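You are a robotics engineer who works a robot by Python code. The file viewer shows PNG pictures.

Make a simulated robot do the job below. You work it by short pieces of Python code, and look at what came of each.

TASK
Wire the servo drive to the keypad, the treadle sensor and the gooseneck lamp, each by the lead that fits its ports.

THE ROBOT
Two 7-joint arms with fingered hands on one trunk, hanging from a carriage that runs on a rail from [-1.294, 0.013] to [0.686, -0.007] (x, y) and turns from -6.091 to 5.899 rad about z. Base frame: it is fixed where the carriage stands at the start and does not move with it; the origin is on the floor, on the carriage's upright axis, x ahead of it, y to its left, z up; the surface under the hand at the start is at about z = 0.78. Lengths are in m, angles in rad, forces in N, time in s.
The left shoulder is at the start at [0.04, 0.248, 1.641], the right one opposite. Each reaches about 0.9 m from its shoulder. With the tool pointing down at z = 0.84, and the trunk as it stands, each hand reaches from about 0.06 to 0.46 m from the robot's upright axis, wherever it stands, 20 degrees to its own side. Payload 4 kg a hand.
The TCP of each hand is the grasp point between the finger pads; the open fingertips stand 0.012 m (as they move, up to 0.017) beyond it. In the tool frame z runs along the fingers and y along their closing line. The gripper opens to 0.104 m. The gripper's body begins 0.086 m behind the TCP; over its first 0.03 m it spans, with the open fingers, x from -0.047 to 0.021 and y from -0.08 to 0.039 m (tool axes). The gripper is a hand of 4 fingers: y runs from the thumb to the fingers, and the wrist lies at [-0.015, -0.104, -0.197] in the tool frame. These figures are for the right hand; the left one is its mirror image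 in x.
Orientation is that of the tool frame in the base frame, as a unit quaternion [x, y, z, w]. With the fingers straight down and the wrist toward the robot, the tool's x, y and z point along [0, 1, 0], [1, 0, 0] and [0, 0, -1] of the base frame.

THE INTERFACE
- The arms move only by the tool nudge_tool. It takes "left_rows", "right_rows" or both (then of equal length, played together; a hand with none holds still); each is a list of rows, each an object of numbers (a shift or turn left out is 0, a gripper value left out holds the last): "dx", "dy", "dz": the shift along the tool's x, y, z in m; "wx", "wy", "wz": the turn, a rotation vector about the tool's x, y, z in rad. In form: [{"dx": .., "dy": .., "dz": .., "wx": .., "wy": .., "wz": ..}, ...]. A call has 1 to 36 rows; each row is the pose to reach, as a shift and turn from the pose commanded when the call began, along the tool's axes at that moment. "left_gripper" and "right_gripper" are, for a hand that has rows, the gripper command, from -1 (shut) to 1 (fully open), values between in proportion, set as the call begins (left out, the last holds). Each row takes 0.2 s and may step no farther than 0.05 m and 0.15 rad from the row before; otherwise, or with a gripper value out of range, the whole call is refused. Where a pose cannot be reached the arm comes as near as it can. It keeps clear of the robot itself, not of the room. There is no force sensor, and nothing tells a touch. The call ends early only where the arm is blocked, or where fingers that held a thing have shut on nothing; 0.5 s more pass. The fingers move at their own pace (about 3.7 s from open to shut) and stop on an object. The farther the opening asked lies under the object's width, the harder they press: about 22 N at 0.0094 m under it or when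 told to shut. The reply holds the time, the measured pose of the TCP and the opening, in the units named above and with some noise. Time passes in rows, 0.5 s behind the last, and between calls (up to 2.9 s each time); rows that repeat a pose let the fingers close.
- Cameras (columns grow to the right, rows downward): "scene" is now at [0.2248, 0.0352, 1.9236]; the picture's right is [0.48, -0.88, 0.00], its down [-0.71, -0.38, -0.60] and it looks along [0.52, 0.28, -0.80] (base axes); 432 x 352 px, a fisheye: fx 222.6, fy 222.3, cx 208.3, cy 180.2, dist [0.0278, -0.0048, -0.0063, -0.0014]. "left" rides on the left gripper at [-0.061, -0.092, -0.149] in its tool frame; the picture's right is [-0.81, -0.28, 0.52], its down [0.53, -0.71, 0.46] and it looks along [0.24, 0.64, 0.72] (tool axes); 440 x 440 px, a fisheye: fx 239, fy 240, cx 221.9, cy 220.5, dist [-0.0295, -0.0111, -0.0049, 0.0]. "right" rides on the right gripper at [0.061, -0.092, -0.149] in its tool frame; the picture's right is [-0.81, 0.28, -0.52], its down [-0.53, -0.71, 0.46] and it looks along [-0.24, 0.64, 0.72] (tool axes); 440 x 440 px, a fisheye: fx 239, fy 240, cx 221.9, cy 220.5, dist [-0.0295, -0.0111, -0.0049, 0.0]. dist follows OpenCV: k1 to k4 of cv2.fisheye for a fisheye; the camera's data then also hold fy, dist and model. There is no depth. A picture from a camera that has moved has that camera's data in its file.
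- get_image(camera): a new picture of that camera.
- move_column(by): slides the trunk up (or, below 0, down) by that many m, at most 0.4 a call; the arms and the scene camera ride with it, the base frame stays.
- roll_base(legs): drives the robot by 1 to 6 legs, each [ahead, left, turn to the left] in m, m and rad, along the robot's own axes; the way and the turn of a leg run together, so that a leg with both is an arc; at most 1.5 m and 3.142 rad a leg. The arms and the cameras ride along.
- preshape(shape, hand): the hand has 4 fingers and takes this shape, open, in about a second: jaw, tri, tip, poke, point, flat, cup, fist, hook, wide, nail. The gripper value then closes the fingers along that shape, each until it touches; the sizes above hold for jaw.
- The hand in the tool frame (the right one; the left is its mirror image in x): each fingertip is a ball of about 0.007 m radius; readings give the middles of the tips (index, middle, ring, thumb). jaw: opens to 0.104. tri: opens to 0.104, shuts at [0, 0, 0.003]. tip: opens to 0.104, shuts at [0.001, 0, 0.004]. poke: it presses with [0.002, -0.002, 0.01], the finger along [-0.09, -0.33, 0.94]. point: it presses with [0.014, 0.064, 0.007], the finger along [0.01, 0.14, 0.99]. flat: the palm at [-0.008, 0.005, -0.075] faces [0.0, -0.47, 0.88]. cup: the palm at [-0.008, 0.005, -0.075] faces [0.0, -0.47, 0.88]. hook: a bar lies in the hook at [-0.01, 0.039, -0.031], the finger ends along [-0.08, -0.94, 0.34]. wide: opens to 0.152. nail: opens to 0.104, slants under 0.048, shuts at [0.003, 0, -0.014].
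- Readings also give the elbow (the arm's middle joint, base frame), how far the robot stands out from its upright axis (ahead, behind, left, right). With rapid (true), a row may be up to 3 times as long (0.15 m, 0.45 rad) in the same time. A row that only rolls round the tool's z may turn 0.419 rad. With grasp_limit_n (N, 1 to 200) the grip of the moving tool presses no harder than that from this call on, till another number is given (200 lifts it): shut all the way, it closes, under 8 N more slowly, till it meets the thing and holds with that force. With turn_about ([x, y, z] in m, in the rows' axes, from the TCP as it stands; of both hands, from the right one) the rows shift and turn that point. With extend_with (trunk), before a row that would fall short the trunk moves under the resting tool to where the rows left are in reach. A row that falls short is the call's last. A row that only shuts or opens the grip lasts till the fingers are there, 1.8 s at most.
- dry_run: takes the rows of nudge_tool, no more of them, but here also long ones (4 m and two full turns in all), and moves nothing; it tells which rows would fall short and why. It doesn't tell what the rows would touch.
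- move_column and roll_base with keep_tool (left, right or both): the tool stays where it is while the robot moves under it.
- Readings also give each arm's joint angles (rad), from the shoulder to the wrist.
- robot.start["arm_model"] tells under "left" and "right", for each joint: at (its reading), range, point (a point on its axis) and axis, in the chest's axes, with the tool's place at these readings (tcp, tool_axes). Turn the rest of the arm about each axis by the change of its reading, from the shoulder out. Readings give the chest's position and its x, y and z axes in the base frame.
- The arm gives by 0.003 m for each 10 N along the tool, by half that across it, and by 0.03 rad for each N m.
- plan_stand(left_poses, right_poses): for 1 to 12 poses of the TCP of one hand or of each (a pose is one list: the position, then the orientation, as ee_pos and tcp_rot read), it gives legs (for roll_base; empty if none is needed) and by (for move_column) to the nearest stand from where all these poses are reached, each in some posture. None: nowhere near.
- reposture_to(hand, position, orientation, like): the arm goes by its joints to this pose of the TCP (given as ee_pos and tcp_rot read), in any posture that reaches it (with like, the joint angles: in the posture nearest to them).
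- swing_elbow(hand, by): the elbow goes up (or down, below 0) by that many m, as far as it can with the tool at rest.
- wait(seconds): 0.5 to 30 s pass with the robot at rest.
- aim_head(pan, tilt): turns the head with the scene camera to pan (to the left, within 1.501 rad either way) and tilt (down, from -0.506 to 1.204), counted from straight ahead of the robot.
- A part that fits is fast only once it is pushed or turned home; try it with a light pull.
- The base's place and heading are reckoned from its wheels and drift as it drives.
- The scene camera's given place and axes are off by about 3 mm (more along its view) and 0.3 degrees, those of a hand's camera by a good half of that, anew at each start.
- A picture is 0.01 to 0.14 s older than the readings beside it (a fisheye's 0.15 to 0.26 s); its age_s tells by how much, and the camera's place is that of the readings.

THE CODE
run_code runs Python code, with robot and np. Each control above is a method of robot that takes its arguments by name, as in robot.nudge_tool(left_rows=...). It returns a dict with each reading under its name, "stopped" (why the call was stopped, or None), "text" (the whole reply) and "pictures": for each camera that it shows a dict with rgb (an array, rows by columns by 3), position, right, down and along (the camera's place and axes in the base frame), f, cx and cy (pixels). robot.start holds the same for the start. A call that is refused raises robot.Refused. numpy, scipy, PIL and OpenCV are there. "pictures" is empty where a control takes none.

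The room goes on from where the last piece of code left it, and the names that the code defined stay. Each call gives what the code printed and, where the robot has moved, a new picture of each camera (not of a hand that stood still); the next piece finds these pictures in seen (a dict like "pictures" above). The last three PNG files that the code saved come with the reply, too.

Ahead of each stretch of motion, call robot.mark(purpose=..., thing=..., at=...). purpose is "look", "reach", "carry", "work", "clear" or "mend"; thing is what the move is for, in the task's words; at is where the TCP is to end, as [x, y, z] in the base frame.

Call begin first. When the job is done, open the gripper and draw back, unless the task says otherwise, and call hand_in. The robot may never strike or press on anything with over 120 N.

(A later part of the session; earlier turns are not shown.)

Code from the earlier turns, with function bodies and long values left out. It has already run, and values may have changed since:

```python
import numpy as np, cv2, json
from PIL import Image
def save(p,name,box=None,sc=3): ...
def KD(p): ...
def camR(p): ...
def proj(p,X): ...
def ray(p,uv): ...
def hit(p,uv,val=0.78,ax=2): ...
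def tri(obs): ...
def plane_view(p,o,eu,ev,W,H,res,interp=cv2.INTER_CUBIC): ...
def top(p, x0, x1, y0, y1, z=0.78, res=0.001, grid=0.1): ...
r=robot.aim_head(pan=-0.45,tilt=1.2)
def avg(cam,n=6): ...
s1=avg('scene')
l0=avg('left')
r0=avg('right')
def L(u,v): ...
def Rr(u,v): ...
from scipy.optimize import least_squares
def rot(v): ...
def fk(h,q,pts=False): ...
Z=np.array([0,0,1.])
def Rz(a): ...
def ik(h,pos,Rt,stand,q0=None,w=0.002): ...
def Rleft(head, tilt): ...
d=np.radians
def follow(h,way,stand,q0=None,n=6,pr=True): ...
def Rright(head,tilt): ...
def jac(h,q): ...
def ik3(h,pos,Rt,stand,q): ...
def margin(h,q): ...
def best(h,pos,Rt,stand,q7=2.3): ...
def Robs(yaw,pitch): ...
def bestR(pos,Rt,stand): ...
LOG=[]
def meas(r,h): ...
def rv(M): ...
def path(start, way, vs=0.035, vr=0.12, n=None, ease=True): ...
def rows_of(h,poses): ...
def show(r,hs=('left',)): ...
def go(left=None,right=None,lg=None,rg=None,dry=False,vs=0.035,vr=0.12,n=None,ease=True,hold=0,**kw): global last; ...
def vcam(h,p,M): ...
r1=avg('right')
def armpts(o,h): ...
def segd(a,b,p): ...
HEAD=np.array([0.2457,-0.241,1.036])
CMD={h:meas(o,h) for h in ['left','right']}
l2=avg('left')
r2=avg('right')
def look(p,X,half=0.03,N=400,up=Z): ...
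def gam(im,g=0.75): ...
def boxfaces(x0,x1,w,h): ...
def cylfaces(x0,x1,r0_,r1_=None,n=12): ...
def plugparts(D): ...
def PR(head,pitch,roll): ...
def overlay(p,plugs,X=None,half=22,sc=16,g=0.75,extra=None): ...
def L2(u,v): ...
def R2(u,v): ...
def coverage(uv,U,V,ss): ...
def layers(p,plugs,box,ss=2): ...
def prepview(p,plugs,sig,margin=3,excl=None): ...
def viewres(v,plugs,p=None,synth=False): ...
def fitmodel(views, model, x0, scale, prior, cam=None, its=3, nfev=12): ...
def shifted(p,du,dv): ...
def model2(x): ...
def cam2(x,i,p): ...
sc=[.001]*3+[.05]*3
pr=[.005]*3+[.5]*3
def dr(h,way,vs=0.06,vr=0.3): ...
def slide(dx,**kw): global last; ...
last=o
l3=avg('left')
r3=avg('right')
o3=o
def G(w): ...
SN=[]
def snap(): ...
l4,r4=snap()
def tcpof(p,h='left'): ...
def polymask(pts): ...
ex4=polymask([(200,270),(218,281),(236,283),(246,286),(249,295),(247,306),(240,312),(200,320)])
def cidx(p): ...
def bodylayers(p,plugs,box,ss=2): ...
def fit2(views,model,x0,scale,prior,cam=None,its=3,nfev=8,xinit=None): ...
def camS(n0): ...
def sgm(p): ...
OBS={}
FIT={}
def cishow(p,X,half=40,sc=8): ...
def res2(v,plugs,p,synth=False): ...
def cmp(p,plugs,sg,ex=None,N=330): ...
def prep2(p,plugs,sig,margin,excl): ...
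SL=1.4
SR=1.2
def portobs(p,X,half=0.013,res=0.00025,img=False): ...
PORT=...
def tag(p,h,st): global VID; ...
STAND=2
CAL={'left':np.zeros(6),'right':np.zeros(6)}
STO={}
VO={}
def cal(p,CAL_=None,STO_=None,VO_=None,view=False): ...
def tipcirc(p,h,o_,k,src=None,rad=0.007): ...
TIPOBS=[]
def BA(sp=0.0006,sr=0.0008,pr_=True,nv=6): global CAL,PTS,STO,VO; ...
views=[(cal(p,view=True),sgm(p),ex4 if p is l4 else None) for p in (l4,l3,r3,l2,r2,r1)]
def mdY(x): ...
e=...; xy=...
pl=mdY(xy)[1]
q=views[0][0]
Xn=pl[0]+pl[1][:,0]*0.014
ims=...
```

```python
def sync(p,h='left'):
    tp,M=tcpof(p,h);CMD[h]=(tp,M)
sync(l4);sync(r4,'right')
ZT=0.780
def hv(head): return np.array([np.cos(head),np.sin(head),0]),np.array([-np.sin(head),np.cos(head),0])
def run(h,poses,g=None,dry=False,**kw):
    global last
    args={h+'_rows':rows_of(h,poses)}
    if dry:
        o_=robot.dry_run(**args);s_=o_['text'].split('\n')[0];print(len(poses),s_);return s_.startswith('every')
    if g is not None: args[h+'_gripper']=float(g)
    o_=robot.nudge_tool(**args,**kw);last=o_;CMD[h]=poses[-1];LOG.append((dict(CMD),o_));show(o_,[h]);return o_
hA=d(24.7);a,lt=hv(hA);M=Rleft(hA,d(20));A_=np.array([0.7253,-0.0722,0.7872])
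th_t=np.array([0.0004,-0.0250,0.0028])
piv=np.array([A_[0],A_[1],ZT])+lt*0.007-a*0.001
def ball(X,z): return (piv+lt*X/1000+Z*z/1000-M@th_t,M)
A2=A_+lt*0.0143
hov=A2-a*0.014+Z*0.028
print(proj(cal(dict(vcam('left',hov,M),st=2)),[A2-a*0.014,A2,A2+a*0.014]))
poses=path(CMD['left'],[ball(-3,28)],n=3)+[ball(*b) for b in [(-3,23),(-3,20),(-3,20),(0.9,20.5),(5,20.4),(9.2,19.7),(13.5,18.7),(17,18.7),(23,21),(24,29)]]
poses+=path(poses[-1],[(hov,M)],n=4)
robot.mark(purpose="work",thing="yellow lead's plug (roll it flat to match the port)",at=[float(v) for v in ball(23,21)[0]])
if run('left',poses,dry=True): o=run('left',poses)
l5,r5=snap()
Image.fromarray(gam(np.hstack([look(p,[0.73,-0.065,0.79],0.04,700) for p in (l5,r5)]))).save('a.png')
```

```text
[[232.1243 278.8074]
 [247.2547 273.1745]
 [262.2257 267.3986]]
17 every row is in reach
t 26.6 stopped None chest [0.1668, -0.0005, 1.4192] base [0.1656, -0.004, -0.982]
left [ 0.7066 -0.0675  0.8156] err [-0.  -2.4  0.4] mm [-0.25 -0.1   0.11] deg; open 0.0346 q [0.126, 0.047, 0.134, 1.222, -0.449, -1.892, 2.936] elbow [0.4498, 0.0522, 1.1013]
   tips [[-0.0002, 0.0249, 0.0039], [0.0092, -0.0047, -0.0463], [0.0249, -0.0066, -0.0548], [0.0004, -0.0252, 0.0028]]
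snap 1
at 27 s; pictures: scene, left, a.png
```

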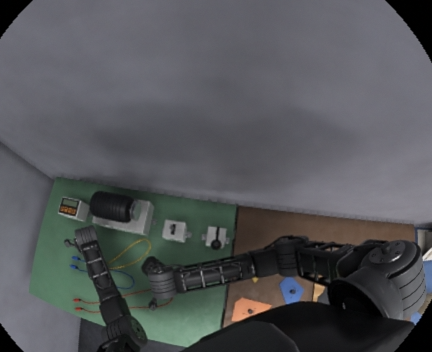

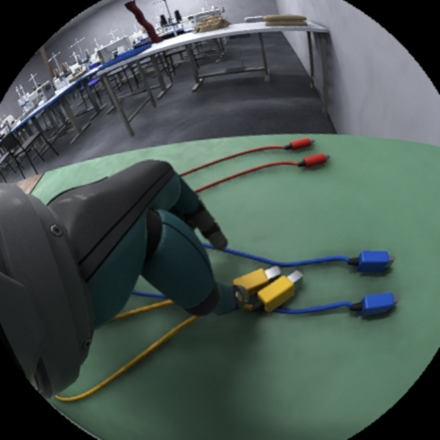

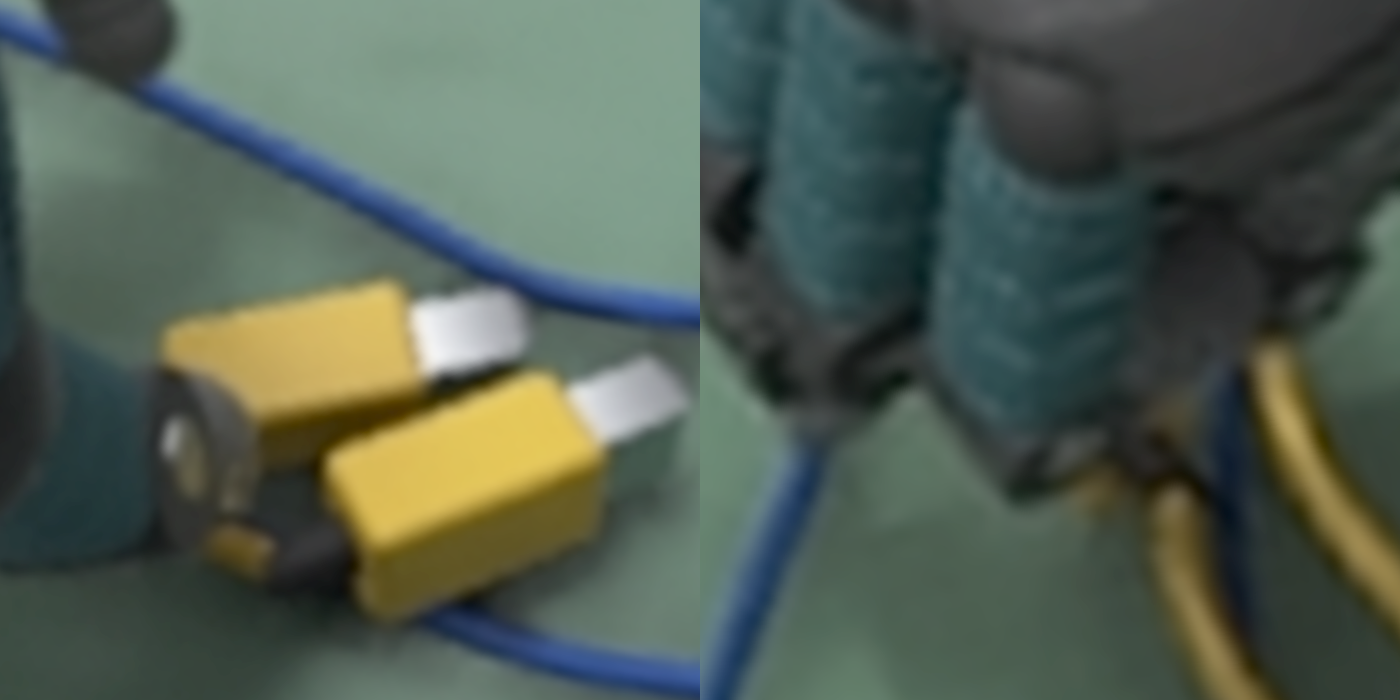

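```python
def snap():
    l=avg('left');r_=avg('right');l['cmd']=CMD['left'];r_['cmd']=CMD['right'];l['o']=r_['o']=last
    for q in (l,r_): q.pop('raw')
    tag(l,'left',STAND);tag(r_,'right',STAND)
    SN.append((l,r_));tp,M=tcpof(l)
    print('snap',len(SN)-1,'tcp',tp,'-cmd',np.round((tp-CMD['left'][0])*1000,2),np.round(np.degrees(rv(M@CMD['left'][1].T)),2));return l,r_
def sgm(p): return SL if p['h']=='left' else SR
tag(l5,'left',2);tag(r5,'right',2)
tp,M5=tcpof(l5);print(tp,(tp-CMD['left'][0])*1000,np.degrees(rv(M5@CMD['left'][1].T)), r5['position']-r4['position'])
DB=[0.0273,0.01115,0.0201,0.008,0.0045,0.012,0];DR=[0.0288,0.0123,0.0123,0.009,0.0055,0.0055,1]
def landmark(p,nm,ex=None):
    D=DB if nm.startswith('blue') else DR;pl=[(PTS[nm],PR(*FIT[nm][3:6]),D)];q=cal(p)
    x,sd,e=fit2([(q,sgm(p),ex)],lambda x:pl,[0,0],[1,1],[5,5],camS(0))
    uv=proj(shifted(q,*x),PTS[nm])[0];OBS[nm].append((p,uv));print(nm,'shift',np.round(x,2),e)
for nm in FIT: landmark(l5,nm)
BA(nv=3)
views=[(cal(l5,view=True),SL,ex4)]
x,sd,e=fit2(views,mdY,xy,sc*2+[.001]*3,[.005,.005,.0003,.3,.05,.3]*2+[.0002,.0005,.002])
print(e);print(x[0:3],np.degrees(x[3:6]),x[6:9],np.degrees(x[9:12]),x[12:15]*1000)
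Image.fromarray(np.hstack([overlay(views[0][0],mdY(z),half=39,sc=8) for z in (xy,x)])).save('a.png')
```

```text
[ 0.707  -0.067   0.8159] [ 0.4416 -1.9463  0.666 ] [-0.2147 -0.0709  0.1637] [0.0001 0.     0.0001]
blue1 shift [-0.22  1.12] [3.1]
blue2 shift [-0.18  0.94] [3.2]
red1 shift [-0.19  0.58] [1.2]
red2 shift [-0.02  0.56] [1.5]
rms px 0.06321801993427159 cost 27.8075446067797
left [-1.13  1.19  0.88 -0.    0.15 -0.02] sd [0.6  0.69 0.98 0.1  0.09 0.1 ]
right [ 1.28 -1.34  1.78 -0.15 -0.02 -0.07] sd [0.59 0.83 1.1  0.12 0.09 0.09]
view 8 [-0.04  0.59 -0.34  0.02  0.03  0.04]
view 9 [-0.15  0.27  1.18 -0.03 -0.02  0.08]
view 10 [ 0.11 -0.48  0.06  0.01  0.01 -0.  ]
kp [ 0.8839 -0.2626  0.8245] [2.  1.1 1.6]
drL [ 0.7081 -0.2608  0.8252] [1.5 1.2 1.6]
drT [ 0.6328 -0.2597  0.8259] [1.5 1.4 1.8]
trd [ 0.4028 -0.2568  0.827 ] [0.7 1.9 2.3]
lamp [ 0.2457 -0.2522  0.831 ] [3.9 5.2 5.9]
[4.3]
[ 0.7244 -0.0696  0.7872] [25.9137  3.2514  1.0977] [ 0.7458 -0.0795  0.7903] [ 38.2978  -3.6197 -13.9286] [27.1347 13.4792 14.5917]
at 27 s; pictures: a.png
```

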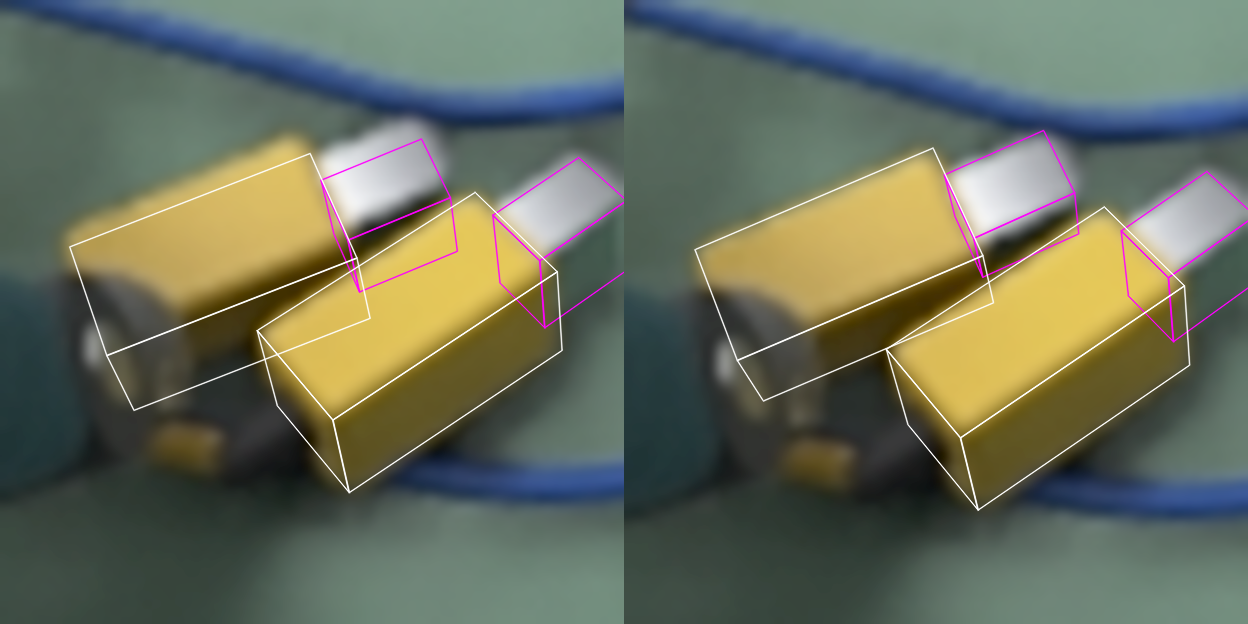

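```python
CMD['left']=(CMD['left'][0]+[0,-0.0015,0.0002],rot([d(-0.12),0,0])@CMD['left'][1])
hA=d(25.7);a,lt=hv(hA);M=CMD['left'][1];A_=np.array([0.7244,-0.0696,0.7872])
piv=np.array([A_[0],A_[1],ZT])+lt*0.0068-a*0.002
poses=path(CMD['left'],[ball(-5,29)],n=3)+[ball(*b) for b in [(-5,23),(-5,19.5),(-5,19.3),(-1,20.2),(3.2,20.6),(7.8,20.3),(12.5,19.2),(15.6,18.0),(18.5,16.4),(20.5,15.0)]]
robot.mark(purpose="mend",thing="yellow lead's plug (roll it flat to match the port)",at=[float(v) for v in poses[-1][0]])
if run('left',poses,dry=True): o=run('left',poses)
l6,r6=snap()
Image.fromarray(gam(np.hstack([look(p,[0.73,-0.065,0.79],0.04,700) for p in (l6,r6)]))).save('a.png')
```

```text
13 every row is in reach
t 29.6 stopped None chest [0.1669, -0.0006, 1.4191] base [0.1656, -0.004, -0.982]
left [ 0.6993 -0.0243  0.7977] err [-0.5 -0.9 -0. ] mm [-0.33 -0.26  0.07] deg; open 0.0334 q [0.019, 0.059, 0.171, 1.288, -0.436, -1.841, 2.918] elbow [0.4351, 0.0827, 1.0956]
   tips [[-0.0002, 0.0249, 0.0039], [0.0092, -0.0047, -0.0463], [0.0249, -0.0066, -0.0548], [0.0004, -0.0252, 0.0028]]
snap 2 tcp [ 0.7007 -0.024   0.7993] -cmd [ 0.91 -0.65  1.6 ] [-0.26 -0.22  0.  ]
at 30 s; pictures: scene, left, a.png
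```

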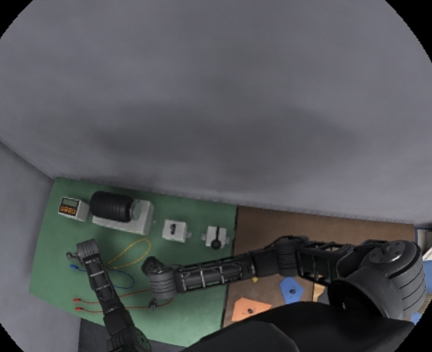

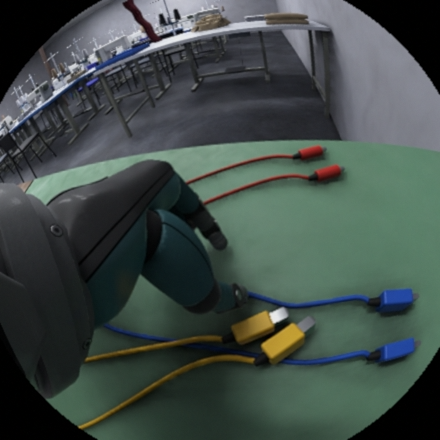

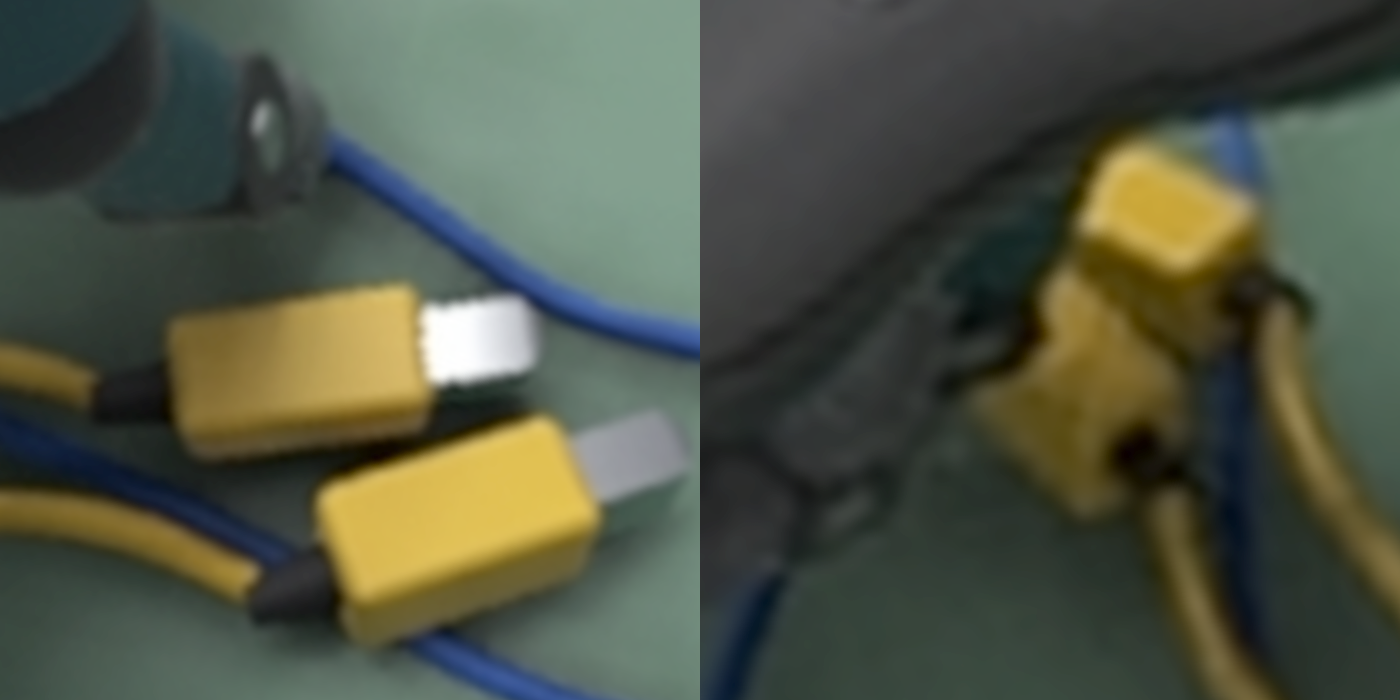

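```python
for nm in FIT: landmark(l6,nm)
BA(nv=3)
views=[(cal(l6,view=True),SL,None)]
x6,sd,e=fit2(views,mdY,x,sc*2+[.001]*3,[.005,.005,.0003,.3,.05,.3]*2+[.0002,.0005,.002])
print(e);print(x6[0:3],np.degrees(x6[3:6]),x6[6:9],np.degrees(x6[9:12]),x6[12:15]*1000)
ims=[]
for p,s_ in [(r4,l4),(r5,l5),(r6,l6),(l6,l6),(r3,l3),(l5,l5)]:
    cs=[tipcirc(p,'left',s_.get('o',o3),k,s_) for k in (0,3)]
    ims.append(overlay(cal(p),mdY(x6) if s_ is l6 else [],cs[1][0],half=23,sc=10,g=0.5,extra=[c[1] for c in cs]))
Image.fromarray(np.vstack([np.hstack(ims[:3]),np.hstack(ims[3:])])).save('a.png')
```

```text
blue1 shift [2.14 1.98] [3.5]
blue2 shift [1.93 2.02] [3.4]
red1 shift [1.54 0.45] [1.5]
red2 shift [1.87 0.68] [1.8]
rms px 0.062354871230774093 cost 34.18315123056222
left [-1.17  0.94  1.1   0.01  0.15 -0.01] sd [0.58 0.67 0.98 0.09 0.09 0.1 ]
right [ 1.32 -1.43  1.83 -0.14 -0.02 -0.05] sd [0.59 0.83 1.1  0.12 0.09 0.09]
view 9 [-0.11  0.24  1.19 -0.03 -0.02  0.09]
view 10 [ 0.34 -0.17 -0.31  0.01  0.02  0.01]
view 12 [-0.69 -0.77  1.61 -0.   -0.03 -0.02]
kp [ 0.884  -0.2628  0.8248] [2.  1.1 1.6]
drL [ 0.7083 -0.261   0.8253] [1.5 1.2 1.6]
drT [ 0.633  -0.2599  0.826 ] [1.5 1.4 1.8]
trd [ 0.403  -0.2569  0.8269] [0.7 1.9 2.3]
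lamp [ 0.2457 -0.2523  0.8309] [3.9 5.2 5.9]
[6.6]
[ 0.7248 -0.0666  0.7872] [26.8069 10.5955 16.4032] [ 0.7457 -0.08    0.7901] [ 38.7904  -4.737  -11.6935] [27.2822 13.3425 17.2566]
at 30 s; pictures: a.png
```

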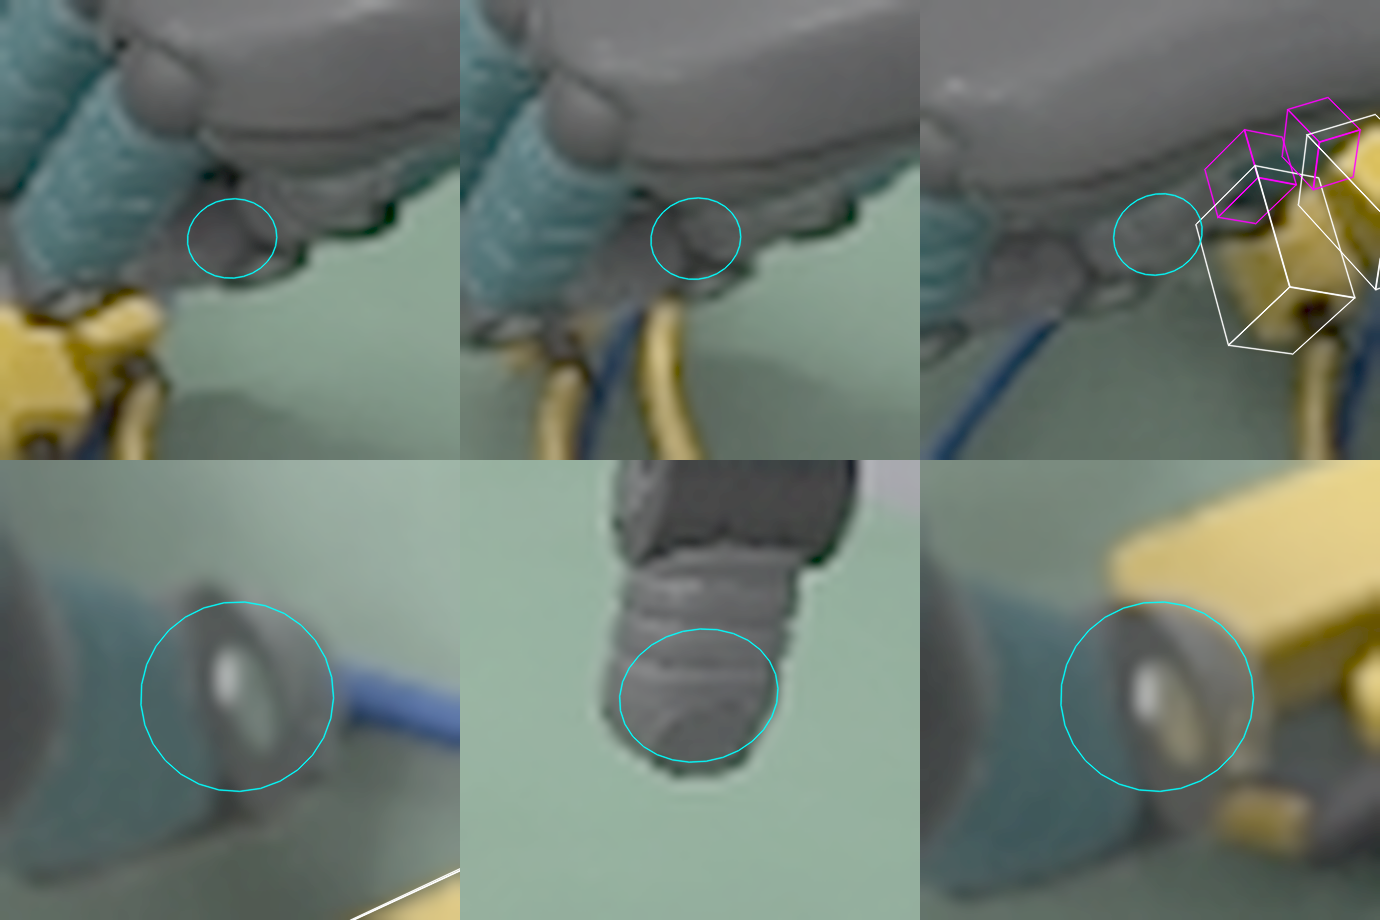

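```python
def Rh(h,head,tilt,roll=0):
    # roll>0: thumb side goes up
    M=(Rleft if h=='left' else Rright)(head,tilt);a=hv(head)[0]
    return rot(a*(-roll if h=='left' else roll))@M
print(Rh('left',d(-90),d(30),d(90)),Rh('right',d(-90),d(30),d(90)))
def best2(h,pos,Rt,stand):
    out=(-1,None,None)
    for q3 in [-1.2,-0.8,-0.4,0,0.4,0.8]:
        for q5,q6,q7 in [(-0.8,-1.2,2.3),(0,-1,0),(0,1,0),(1.2,1,-1),(1.2,-1,-1),(-1.2,1,1),(-1.2,-1,1)]:
            q,P=ik3(h,pos,Rt,stand,[0.1,0,q3,1.1,q5,q6,q7])
            if q is not None and margin(h,q)>out[0]: out=(margin(h,q),q,P[3])
    return out
t=d(32)
for h,stands in (('left',[(0.167,-56,1.42),(0.25,-56,1.42),(0.35,-56,1.42),(0.5,-56,1.42)]),('right',[(0.45,-56,1.42),(0.55,-56,1.42),(0.65,-56,1.42),(0.65,-80,1.42)])):
    ks=[('yelA',[0.725,-0.068,0.79],Rh(h,d(25),t,d(-5))),('yelB',[0.745,-0.08,0.79],Rh(h,d(38),t,0)),('blue',[0.83,-0.09,0.79],Rh(h,0,t,d(-8))),('red',[0.78,0.13,0.79],Rh(h,d(22),t))]
    ks+=[(n,[x_,-0.24,0.827],Rh(h,d(-90),t,d(85))) for n,x_ in (('trd',0.403),('drK',0.557),('drT',0.633),('kp',0.884))]
    ks+=[(n,[x_,-0.24,0.827],Rh(h,d(-90),t,d(60 if h=='right' else 10))) for n,x_ in (('drL',0.708),('lamp',0.245))]
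    print(h,[k[0] for k in ks])
    for bx,hd,zc in stands:
        o_=[best2(h,p,Rt,(bx,d(hd),zc)) for n,p,Rt in ks];print(bx,hd,np.round([a[0] for a in o_],2))
        if bx in (0.167,0.55):
            for k,a in zip(ks,o_): print('    ',k[0],None if a[1] is None else (np.round(a[1],2),np.round(a[2],2)))
for p,off in ((l4,[0.0003,0.0003,-0.0006]),(l5,[0,-0.0015,0.0002]),(l6,[0,0,0])):
    q=cal(p,{'left':np.zeros(6)},view=True);print((tcpof(q)[0]-p['cmd'][0]-off)*1000,(tcpof(p)[0]-p['cmd'][0]-off)*1000,(meas(p['o'],'left')[0]-p['cmd'][0]-off)*1000)
```

```text
[[-0.5    0.    -0.866]
 [ 0.866  0.    -0.5  ]
 [-0.    -1.    -0.   ]] [[-0.5   -0.     0.866]
 [-0.866 -0.    -0.5  ]
 [ 0.    -1.    -0.   ]]
left ['yelA', 'yelB', 'blue', 'red', 'trd', 'drK', 'drT', 'kp', 'drL', 'lamp']
0.167 -56 [ 0.3   0.31  0.3   0.46  1.08  0.78  0.42 -1.    0.95  0.51]
     yelA (array([ 0.33, -0.11,  0.4 ,  0.83,  2.19,  1.69, -0.1 ]), array([ 0.45, -0.02,  1.12]))
     yelB (array([ 0.48, -0.01,  0.4 ,  0.61,  2.37,  1.69,  0.12]), array([ 0.5 , -0.03,  1.15]))
     blue (array([ 0.45,  0.01,  0.4 ,  0.6 ,  2.  ,  1.38, -0.33]), array([ 0.5 , -0.02,  1.14]))
     red (array([ 0.28,  0.99, -1.2 ,  1.29, -2.4 ,  1.48,  0.54]), array([0.64, 0.19, 1.23]))
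     trd (array([ 0.28,  0.72, -1.2 ,  1.43, -1.32,  0.57, -1.71]), array([0.6 , 0.14, 1.17]))
     drK (array([ 0.26,  0.65, -0.8 ,  1.08,  1.86, -1.  ,  1.16]), array([0.6 , 0.13, 1.16]))
     drT (array([ 0.34,  0.17,  0.4 ,  0.72,  0.77, -1.56,  0.88]), array([0.52, 0.03, 1.13]))
     kp None
     drL (array([-0.07,  0.55, -0.4 ,  1.52, -0.05, -0.73,  1.85]), array([0.53, 0.19, 1.14]))
     lamp (array([-0.18,  0.11, -1.2 ,  1.55,  2.3 ,  1.36, -0.56]), array([0.37, 0.15, 1.1 ]))
0.25 -56 [ 0.14  0.23  0.39  0.45  0.99  1.01  0.8  -1.    0.84  0.3 ]
0.35 -56 [ 0.09  0.16  0.26  0.34  0.88  1.04  1.06 -1.    0.68  0.02]
0.5 -56 [-0.01  0.1   0.08  0.19  0.57  0.88  0.98  0.8   0.61 -1.  ]
right ['yelA', 'yelB', 'blue', 'red', 'trd', 'drK', 'drT', 'kp', 'drL', 'lamp']
0.45 -56 [ 0.37  0.42 -1.   -1.    0.75  0.84  0.76 -0.01  0.46  0.59]
0.55 -56 [0.62 0.68 0.15 0.08 0.65 0.76 0.81 0.36 0.69 0.49]
     yelA (array([-0.33,  0.22, -1.2 ,  1.46, -1.28, -0.79,  2.26]), array([ 0.28, -0.12,  1.11]))
     yelB (array([-0.21,  0.28, -1.2 ,  1.53, -0.88, -0.6 ,  1.89]), array([ 0.28, -0.16,  1.1 ]))
     blue (array([-0.18, -0.25, -1.2 ,  0.93, -1.33, -1.16,  2.56]), array([ 0.43, -0.08,  1.12]))
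     red (array([-0.49, -0.32, -1.2 ,  0.8 , -1.69, -0.92,  2.56]), array([0.4 , 0.01, 1.15]))
     trd (array([-0.51,  1.  , -1.2 ,  1.71, -1.59, -0.83, -0.96]), array([ 0.1 , -0.24,  1.24]))
     drK (array([-0.33,  0.75, -1.2 ,  1.76,  1.92,  0.76,  1.71]), array([ 0.16, -0.22,  1.17]))
     drT (array([-0.24,  0.59, -1.2 ,  1.7 , -1.06, -0.76, -1.63]), array([ 0.2 , -0.21,  1.14]))
     kp (array([ 0.09, -0.04, -1.2 ,  1.14, -0.82, -0.75, -1.87]), array([ 0.42, -0.18,  1.1 ]))
     drL (array([-0.09,  0.32, -1.2 ,  1.68, -0.51, -1.2 , -2.31]), array([ 0.29, -0.2 ,  1.1 ]))
     lamp (array([-0.67,  1.23, -1.2 ,  1.78, -1.24, -0.91, -1.24]), array([ 0.08, -0.27,  1.31]))
0.65 -56 [0.7  0.82 0.43 0.34 0.55 0.71 0.75 0.63 0.65 0.39]
0.65 -80 [0.77 0.86 0.43 0.46 0.76 0.75 0.77 0.46 0.33 0.81]
[ 0.4192  0.4203 -0.1943] [ 0.0041  1.4505 -0.1685] [-0.5 -0.4 -0.3]
[ 0.9046 -0.4008  0.7405] [ 0.4416 -0.4463  0.466 ] [-0.0054 -0.9415  0.2   ]
[-0.2362  0.7965  0.9888] [ 0.914  -0.6468  1.6021] [-0.4837 -0.9074 -0.0209]
at 30 s; pictures: none, as the robot has not moved
```

```python
x6,sd,e=fit2([(cal(l6,view=True),SL,None)],mdY,[0.7235,-0.067,0.7872,d(26),0,0,0.7458,-0.0795,0.7903,d(38.3),d(-4.5),d(-14),0.0272,0.0136,0.0145],sc*2+[.001]*3,[.005,.005,.0003,.3,.005,.005]+[.001,.001,.0003,.02,.02,.02]+[.0002,.0005,.0005])
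print(e);print(x6[0:3],np.degrees(x6[3:6]),x6[6:9],np.degrees(x6[9:12]),x6[12:15]*1000)
def localmap(p,c,head,z,half=0.04,N=660,balls=()):
    a,lt=hv(head);res=2*half/N;c=np.array([c[0],c[1],z])
    im=gam(plane_view(p,c-half*a+half*lt,a,-lt,N,N,res)).copy()
    for u in np.arange(-half,half,0.01):
        for v in np.arange(-half,half,0.01): cv2.drawMarker(im,(int(round((u+half)/res)),int(round((half-v)/res))),(255,255,255),cv2.MARKER_CROSS,5 if abs(u)+abs(v)>1e-6 else 15,1)
    for u,v in balls: cv2.circle(im,(int((u+half)/res),int((half-v)/res)),int(0.0073/res),(0,255,255),1)
    return im
q=cal(l6,view=True)
Image.fromarray(np.hstack([localmap(q,x6[:3],x6[3],z,balls=[(-0.005,-0.0145),(-0.005,0.022)]) for z in (0.782,0.794)])).save('a.png')
for tt,ph in ((28,-5),(28,0),(33,-5)):
    print(tt,ph);dr('left',[(x6[:3]+[0,0,0.03],Rh('left',x6[3],d(tt),d(ph))),(x6[:3]+[0,0,0.004],Rh('left',x6[3],d(tt),d(ph))),([0.66,-0.08,0.85],Rh('left',d(-10),d(tt),d(20))),([0.403,-0.22,0.83],Rh('left',d(-90),d(tt),d(86)))])
    print('wrist',x6[:3]+[0,0,0.004]+Rh('left',x6[3],d(tt),d(ph))@[0.015,-0.104,-0.197])
save(r6,'b.png',box=(130,0,400,140),sc=5)
```

```text
[6.4]
[ 0.724  -0.0681  0.7871] [29.2614  0.177  -0.107 ] [ 0.7458 -0.0798  0.7904] [ 38.7094  -4.3508 -13.685 ] [27.2771 13.4847 15.1328]
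28 -5
10 rows: every row is in reach
wrist [ 0.6895 -0.2229  0.9483]
28 0
10 rows: every row is in reach
wrist [ 0.6826 -0.2105  0.958 ]
33 -5
10 rows: left hand would fall short: row 2, 3, 4, 5, 6, 7, 8, 9, 10 (row 2: the arm would meet the other arm; short by 0.009 m and 0.087 rad; another posture of the arm reaches the last pose; with extend_with the robot looks for a place from which the rows are in reach)
wrist [ 0.6768 -0.229   0.9385]
at 30 s; pictures: scene, a.png, b.png
```

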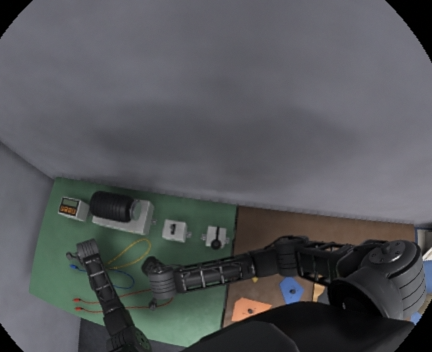

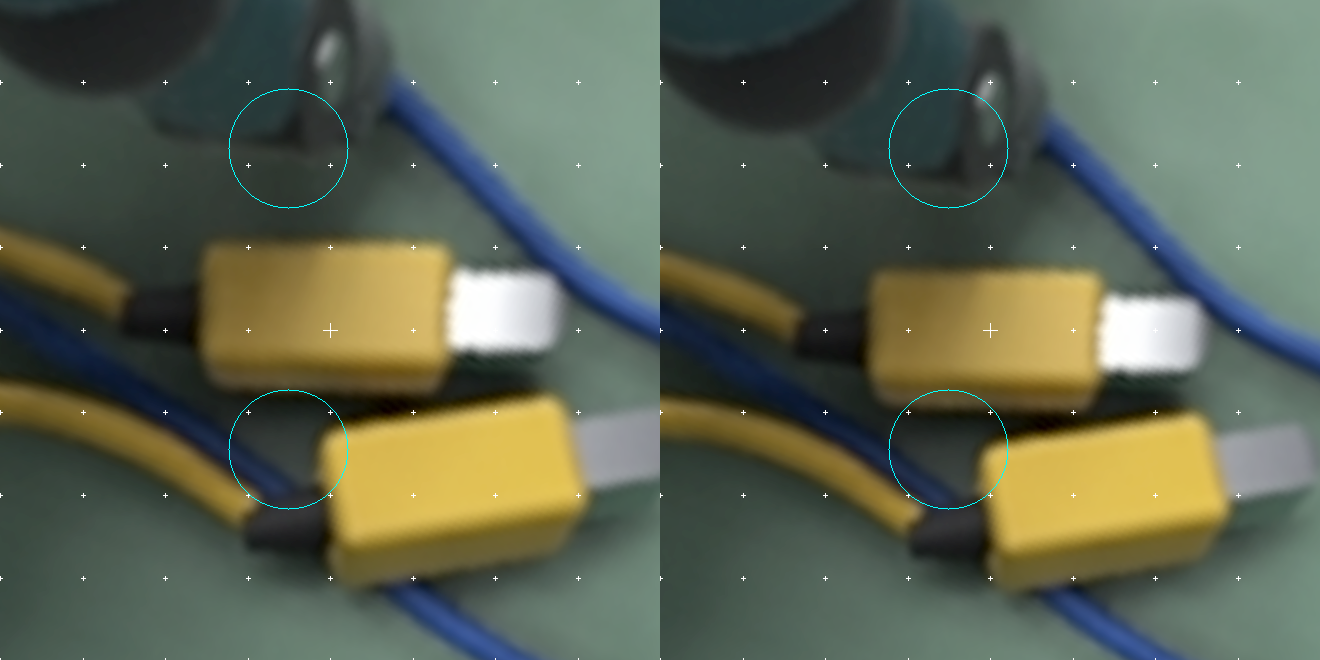

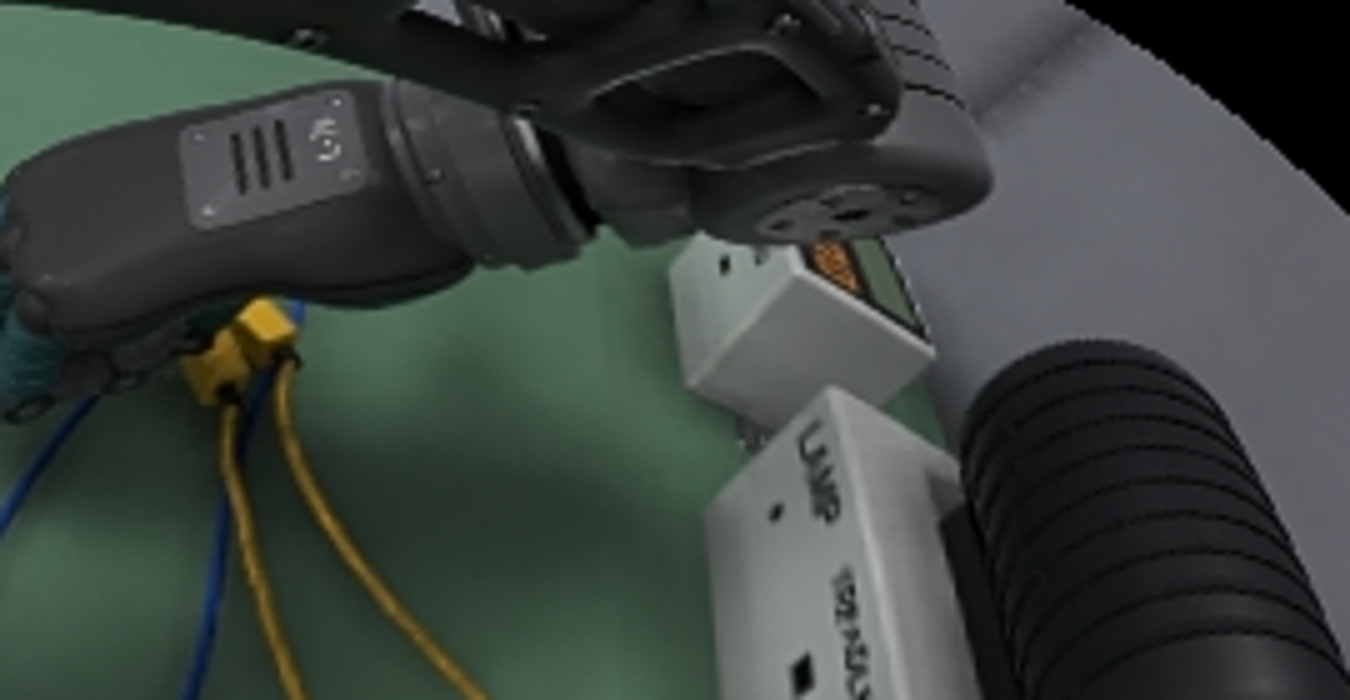

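```python
sil=[(r6,(338,130)),(r6,(396,122)),(r0,(160,240)),(r0,(208,262)),(r2,(352,160)),(r2,(410,150)),(l0,(430,104)),(s1,proj(s1,[0.72,-0.316,0.78])[0]),(s1,proj(s1,[0.72,-0.433,0.78])[0])]
def fm(x):
    out=[]
    for p,uv in sil:
        q=cal(p) if 'h' in p else p;dd=ray(q,uv)[1:];dd/=np.linalg.norm(dd);w=x[:2]-q['position'][1:];out.append(abs(dd[0]*w[1]-dd[1]*w[0])-x[2])
    return out
s=least_squares(fm,[-0.33,0.92,0.048]);MOT=s.x;print(MOT,s.fun)
def stand_now(): 
    C=last['chest position'];ax=last['chest axes'][0];return (C[0],np.arctan2(ax[1],ax[0]),C[2])
def wristpts(h,pos,M,q0=None):
    st=stand_now();q,e,P=ik(h,pos,M,st,last[h+'_joint angles'] if q0 is None else q0)
    ax=Rz(st[1])@jac(h,q)[2][3:,5]/0.2;e1=np.cross(ax,Z);e1/=np.linalg.norm(e1);e2=np.cross(ax,e1)
    return q,[np.array([P[5]+w*ax+0.048*(np.cos(t)*e1+np.sin(t)*e2) for t in np.linspace(0,2*np.pi,37)]) for w in (-0.042,0,0.042)]
def clear(X):
    X=np.vstack(X)
    dm=np.hypot(np.maximum(np.hypot(X[:,1]-MOT[0],X[:,2]-MOT[1])-MOT[2],0),np.maximum(np.abs(X[:,0]-0.63)-0.09,0)).min()
    db=min(np.linalg.norm(np.maximum(np.maximum(np.array(lo)-X,X-np.array(hi)),0),axis=1).min() for lo,hi in [([0.515,-0.39,0.78],[0.745,-0.259,0.87]),([0.828,-0.345,0.78],[0.938,-0.262,0.876]),([0.362,-0.33,0.78],[0.444,-0.257,0.872]),([0.208,-0.33,0.78],[0.278,-0.255,0.872])])
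    return 'motor %.3f boxes %.3f lamp %.3f'%(dm,db,np.linalg.norm(X-HEAD,axis=1).min()-0.02)
q,W=wristpts('left',*CMD['left'])
Image.fromarray(overlay(cal(r6),[],W[1].mean(0),half=70,sc=6,extra=W)).save('a.png')
for tt,ph in ((20,0),(24,0),(24,-4),(28,-5)):
    q,W=wristpts('left',x6[:3]+[-0.008,0.002,0.005],Rh('left',x6[3],d(tt),d(ph)));print(tt,ph,np.round(q,2),clear(W))
```

```text
[-0.3297  0.9241  0.0494] [-0.0064  0.0036  0.002   0.0087  0.0039  0.0014 -0.0118 -0.     -0.0014]
20 0 [ 0.22 -0.01  0.29  1.05 -0.56 -1.8   2.95] motor 0.028 boxes 0.056 lamp 0.373
24 0 [ 0.25 -0.1   0.41  1.03 -0.76 -1.74  2.95] motor 0.020 boxes 0.048 lamp 0.363
24 -4 [ 0.31 -0.09  0.43  0.93 -0.81 -1.76  2.95] motor 0.008 boxes 0.036 lamp 0.369
28 -5 [ 0.39 -0.21  0.69  0.88 -1.14 -1.65  2.95] motor 0.000 boxes 0.025 lamp 0.362
at 30 s; pictures: a.png
```

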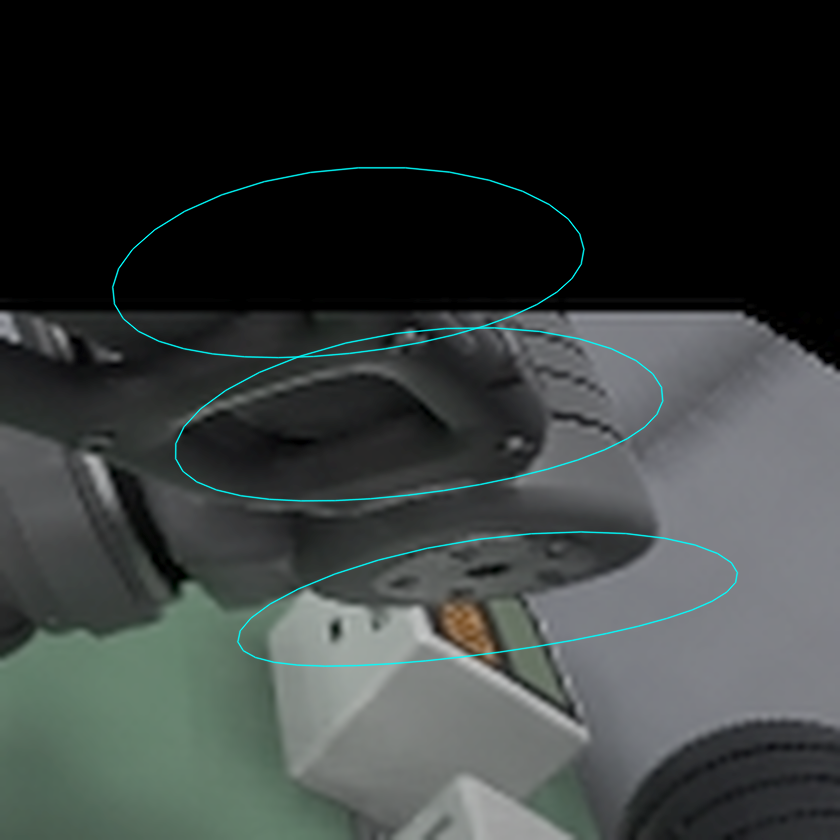

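```python
def wristpts(h,pos,M,q0=None):
    st=stand_now();q,e,P=ik(h,pos,M,st,last[h+'_joint angles'] if q0 is None else q0)
    ax=Rz(st[1])@jac(h,q)[2][3:,5]/0.2;e1=np.cross(ax,Z);e1/=np.linalg.norm(e1);e2=np.cross(ax,e1)
    return q,[np.array([P[5]+w*ax+0.038*(np.cos(t)*e1+np.sin(t)*e2) for t in np.linspace(0,2*np.pi,37)]) for w in (-0.035,0,0.035)]
PIN=np.array([0,0,0.0035])
hA=d(28.5);a,lt=hv(hA);M=Rh('left',hA,d(25),d(-4))
c=np.array([x6[0],x6[1],ZT+0.0090])-a*0.0068+lt*0.0030
g0=c-M@PIN
way=[(CMD['left'][0]+Z*0.014-lt*0.004,CMD['left'][1]),(g0+Z*0.022-a*0.001,M),(g0+Z*0.010-a*0.001,M),(g0,M)]
poses=path(CMD['left'],way,vs=0.012,vr=0.05)
robot.mark(purpose="reach",thing="yellow lead's first plug",at=[float(v) for v in g0])
if run('left',poses,dry=True): o=run('left',poses,g=G(0.021))
l7,r7=snap()
Image.fromarray(gam(np.hstack([look(p,[0.725,-0.068,0.79],0.04,700) for p in (l7,r7)]),0.6)).save('a.png')
```

```text
8 every row is in reach
t 31.7 stopped None chest [0.1655, -0.002, 1.4215] base [0.1656, -0.004, -0.982]
left [ 0.7162 -0.0736  0.7935] err [ 0.8 -4.   1.3] mm [-0.43 -0.17 -0.21] deg; open 0.0227 q [0.293, -0.04, 0.305, 0.916, -0.698, -1.785, 3.004] elbow [0.4571, -0.0002, 1.1222]
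   tips [[-0.0016, 0.0176, 0.0038], [0.0092, -0.0047, -0.0463], [0.0255, -0.0072, -0.056], [-0.0009, -0.0157, 0.002]]
snap 3 tcp [ 0.7173 -0.0733  0.7934] -cmd [ 1.89 -3.72  1.24] [-0.45 -0.21 -0.15]
at 32 s; pictures: scene, left, a.png
```

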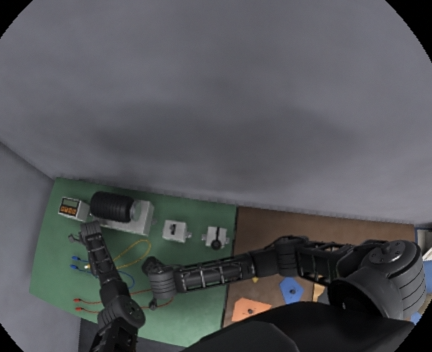

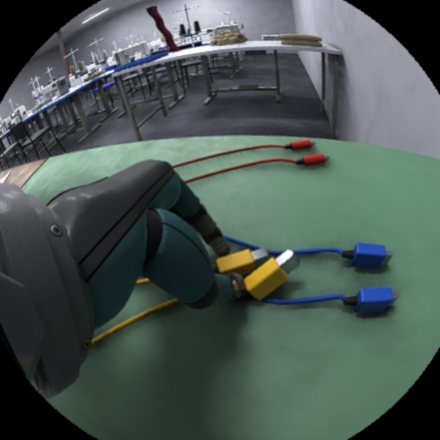

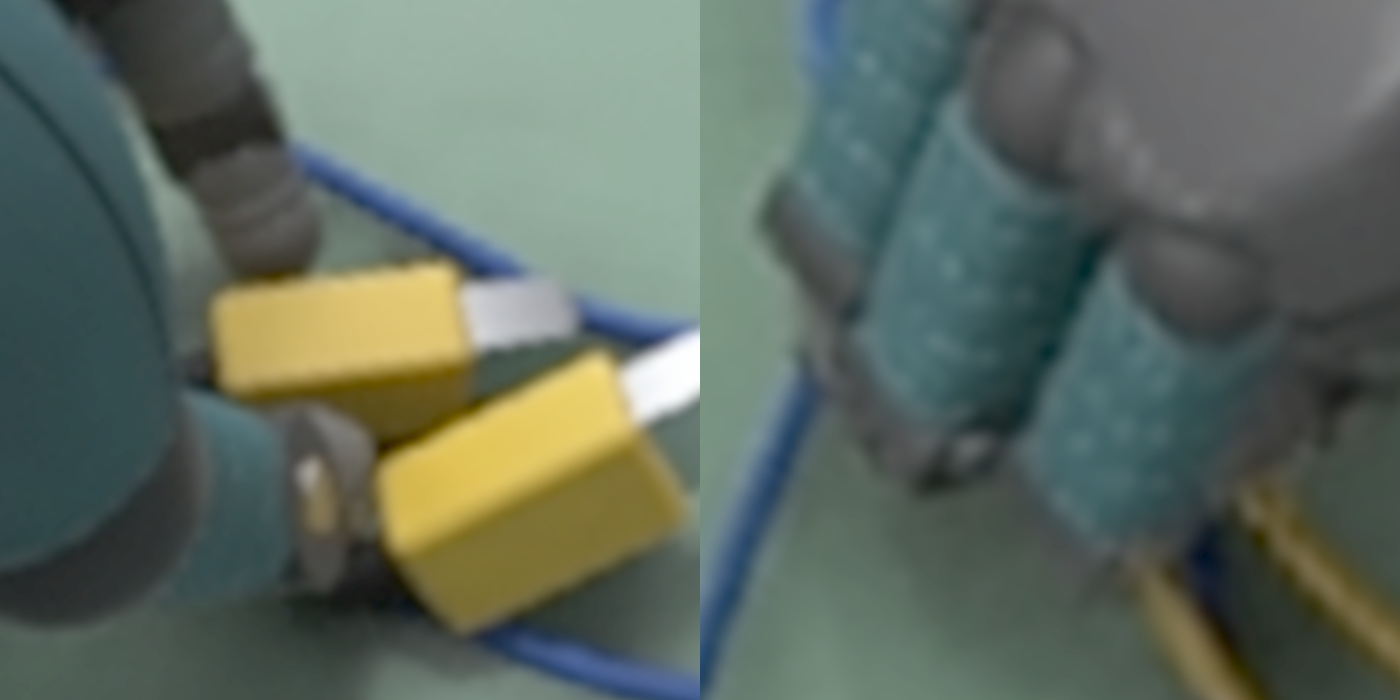

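```python
DY=[0.0277,0.0135,0.0148,0.012,0.008,0.0117,0]
for nm in ('red1','red2','blue1'): landmark(l7,nm)
BA(nv=1,pr_=False);print(VO[l7['id']])
def md1(D): return lambda x:[(x[:3],PR(*x[3:6]),D)]
def mdY2(x): return [(x[0:3],PR(*x[3:6]),DY),(x[6:9],PR(*x[9:12]),DY)]
ex7=polymask([(200,250),(213,258),(217,271),(228,273),(240,273),(246,280),(246,298),(200,315)])
q=cal(l7,view=True)
x7,sd,e=fit2([(q,SL,ex7)],mdY2,list(x6[:6])+[0.745,-0.08,0.795,d(40),d(25),d(-25)],sc*2,[.005,.005,.0003,.3,.03,.05]+[.005,.005,.003,.3,.3,.3])
print(e,x7[0:3],np.degrees(x7[3:6]),x7[6:9],np.degrees(x7[9:12]))
cs=[tipcirc(l7,'left',last,k) for k in (0,3)]
for X,_ in cs: print((X-x7[:3])@PR(*x7[3:6])*1000)
Image.fromarray(overlay(q,mdY2(x7),half=45,sc=10,extra=[c[1] for c in cs])).save('a.png')
```

```text
red1 shift [-0.44  1.25] [1.4]
red2 shift [-0.37  1.31] [1.3]
blue1 shift [-0.77  1.4 ] [3.3]
rms px 0.06294453452873458 cost 37.240411917210395
[ 0.0002 -0.0009 -0.0005  0.0007  0.0003  0.    ]
[4.9] [ 0.7237 -0.0675  0.7868] [26.2199  1.3011 -0.3766] [ 0.7492 -0.0802  0.7924] [ 34.8481  27.5066 -20.1093]
[-5.8445 15.4243  5.14  ]
[ -6.0166 -17.9186   4.2231]
at 32 s; pictures: a.png
```

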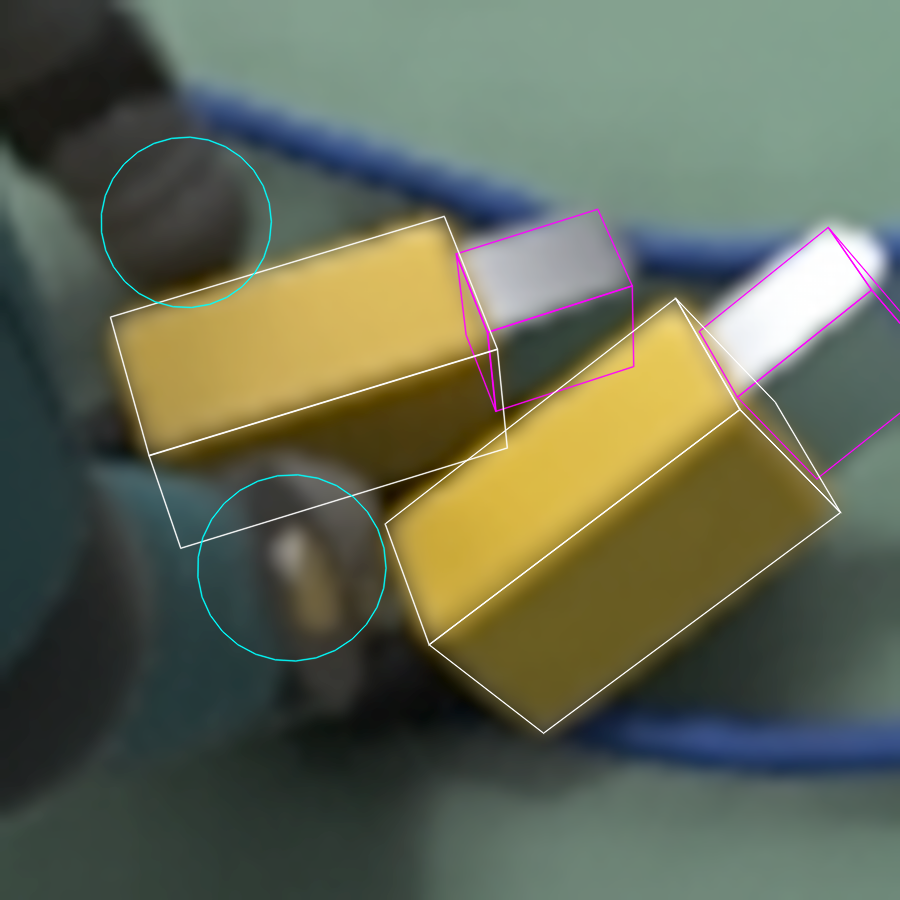

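```python
M=Rh('left',d(26),d(25),d(-4))
g1=g0-Z*0.0012
o=run('left',path(CMD['left'],[(g1,M)],n=2),g=G(0.0175))
l8,r8=snap()
cs=[tipcirc(l8,'left',last,k) for k in (0,3)]
for X,_ in cs: print((X-x7[:3])@PR(*x7[3:6])*1000)
Image.fromarray(overlay(cal(l8),mdY2(x7)[:1],half=45,sc=8,extra=[c[1] for c in cs])).save('a.png')
```

```text
t 32.8 stopped None chest [0.167, -0.0016, 1.4201] base [0.1656, -0.004, -0.982]
left [ 0.7162 -0.0734  0.7928] err [ 0.8 -3.8  1.8] mm [-0.45 -0.44 -0.14] deg; open 0.0166 q [0.265, -0.028, 0.253, 0.946, -0.675, -1.785, 2.991] elbow [0.4594, 0.0105, 1.1154]
   tips [[-0.0006, 0.0131, 0.0029], [0.0081, -0.0025, -0.0541], [0.0251, -0.0071, -0.0618], [-0.0013, -0.0119, 0.0027]]
snap 4 tcp [ 0.7158 -0.0732  0.7938] -cmd [ 0.35 -3.63  2.86] [-0.38 -0.34 -0.24]
[-7.6818 11.5481  5.7066]
[ -7.3517 -13.4303   4.4836]
at 33 s; pictures: scene, left, a.png
```

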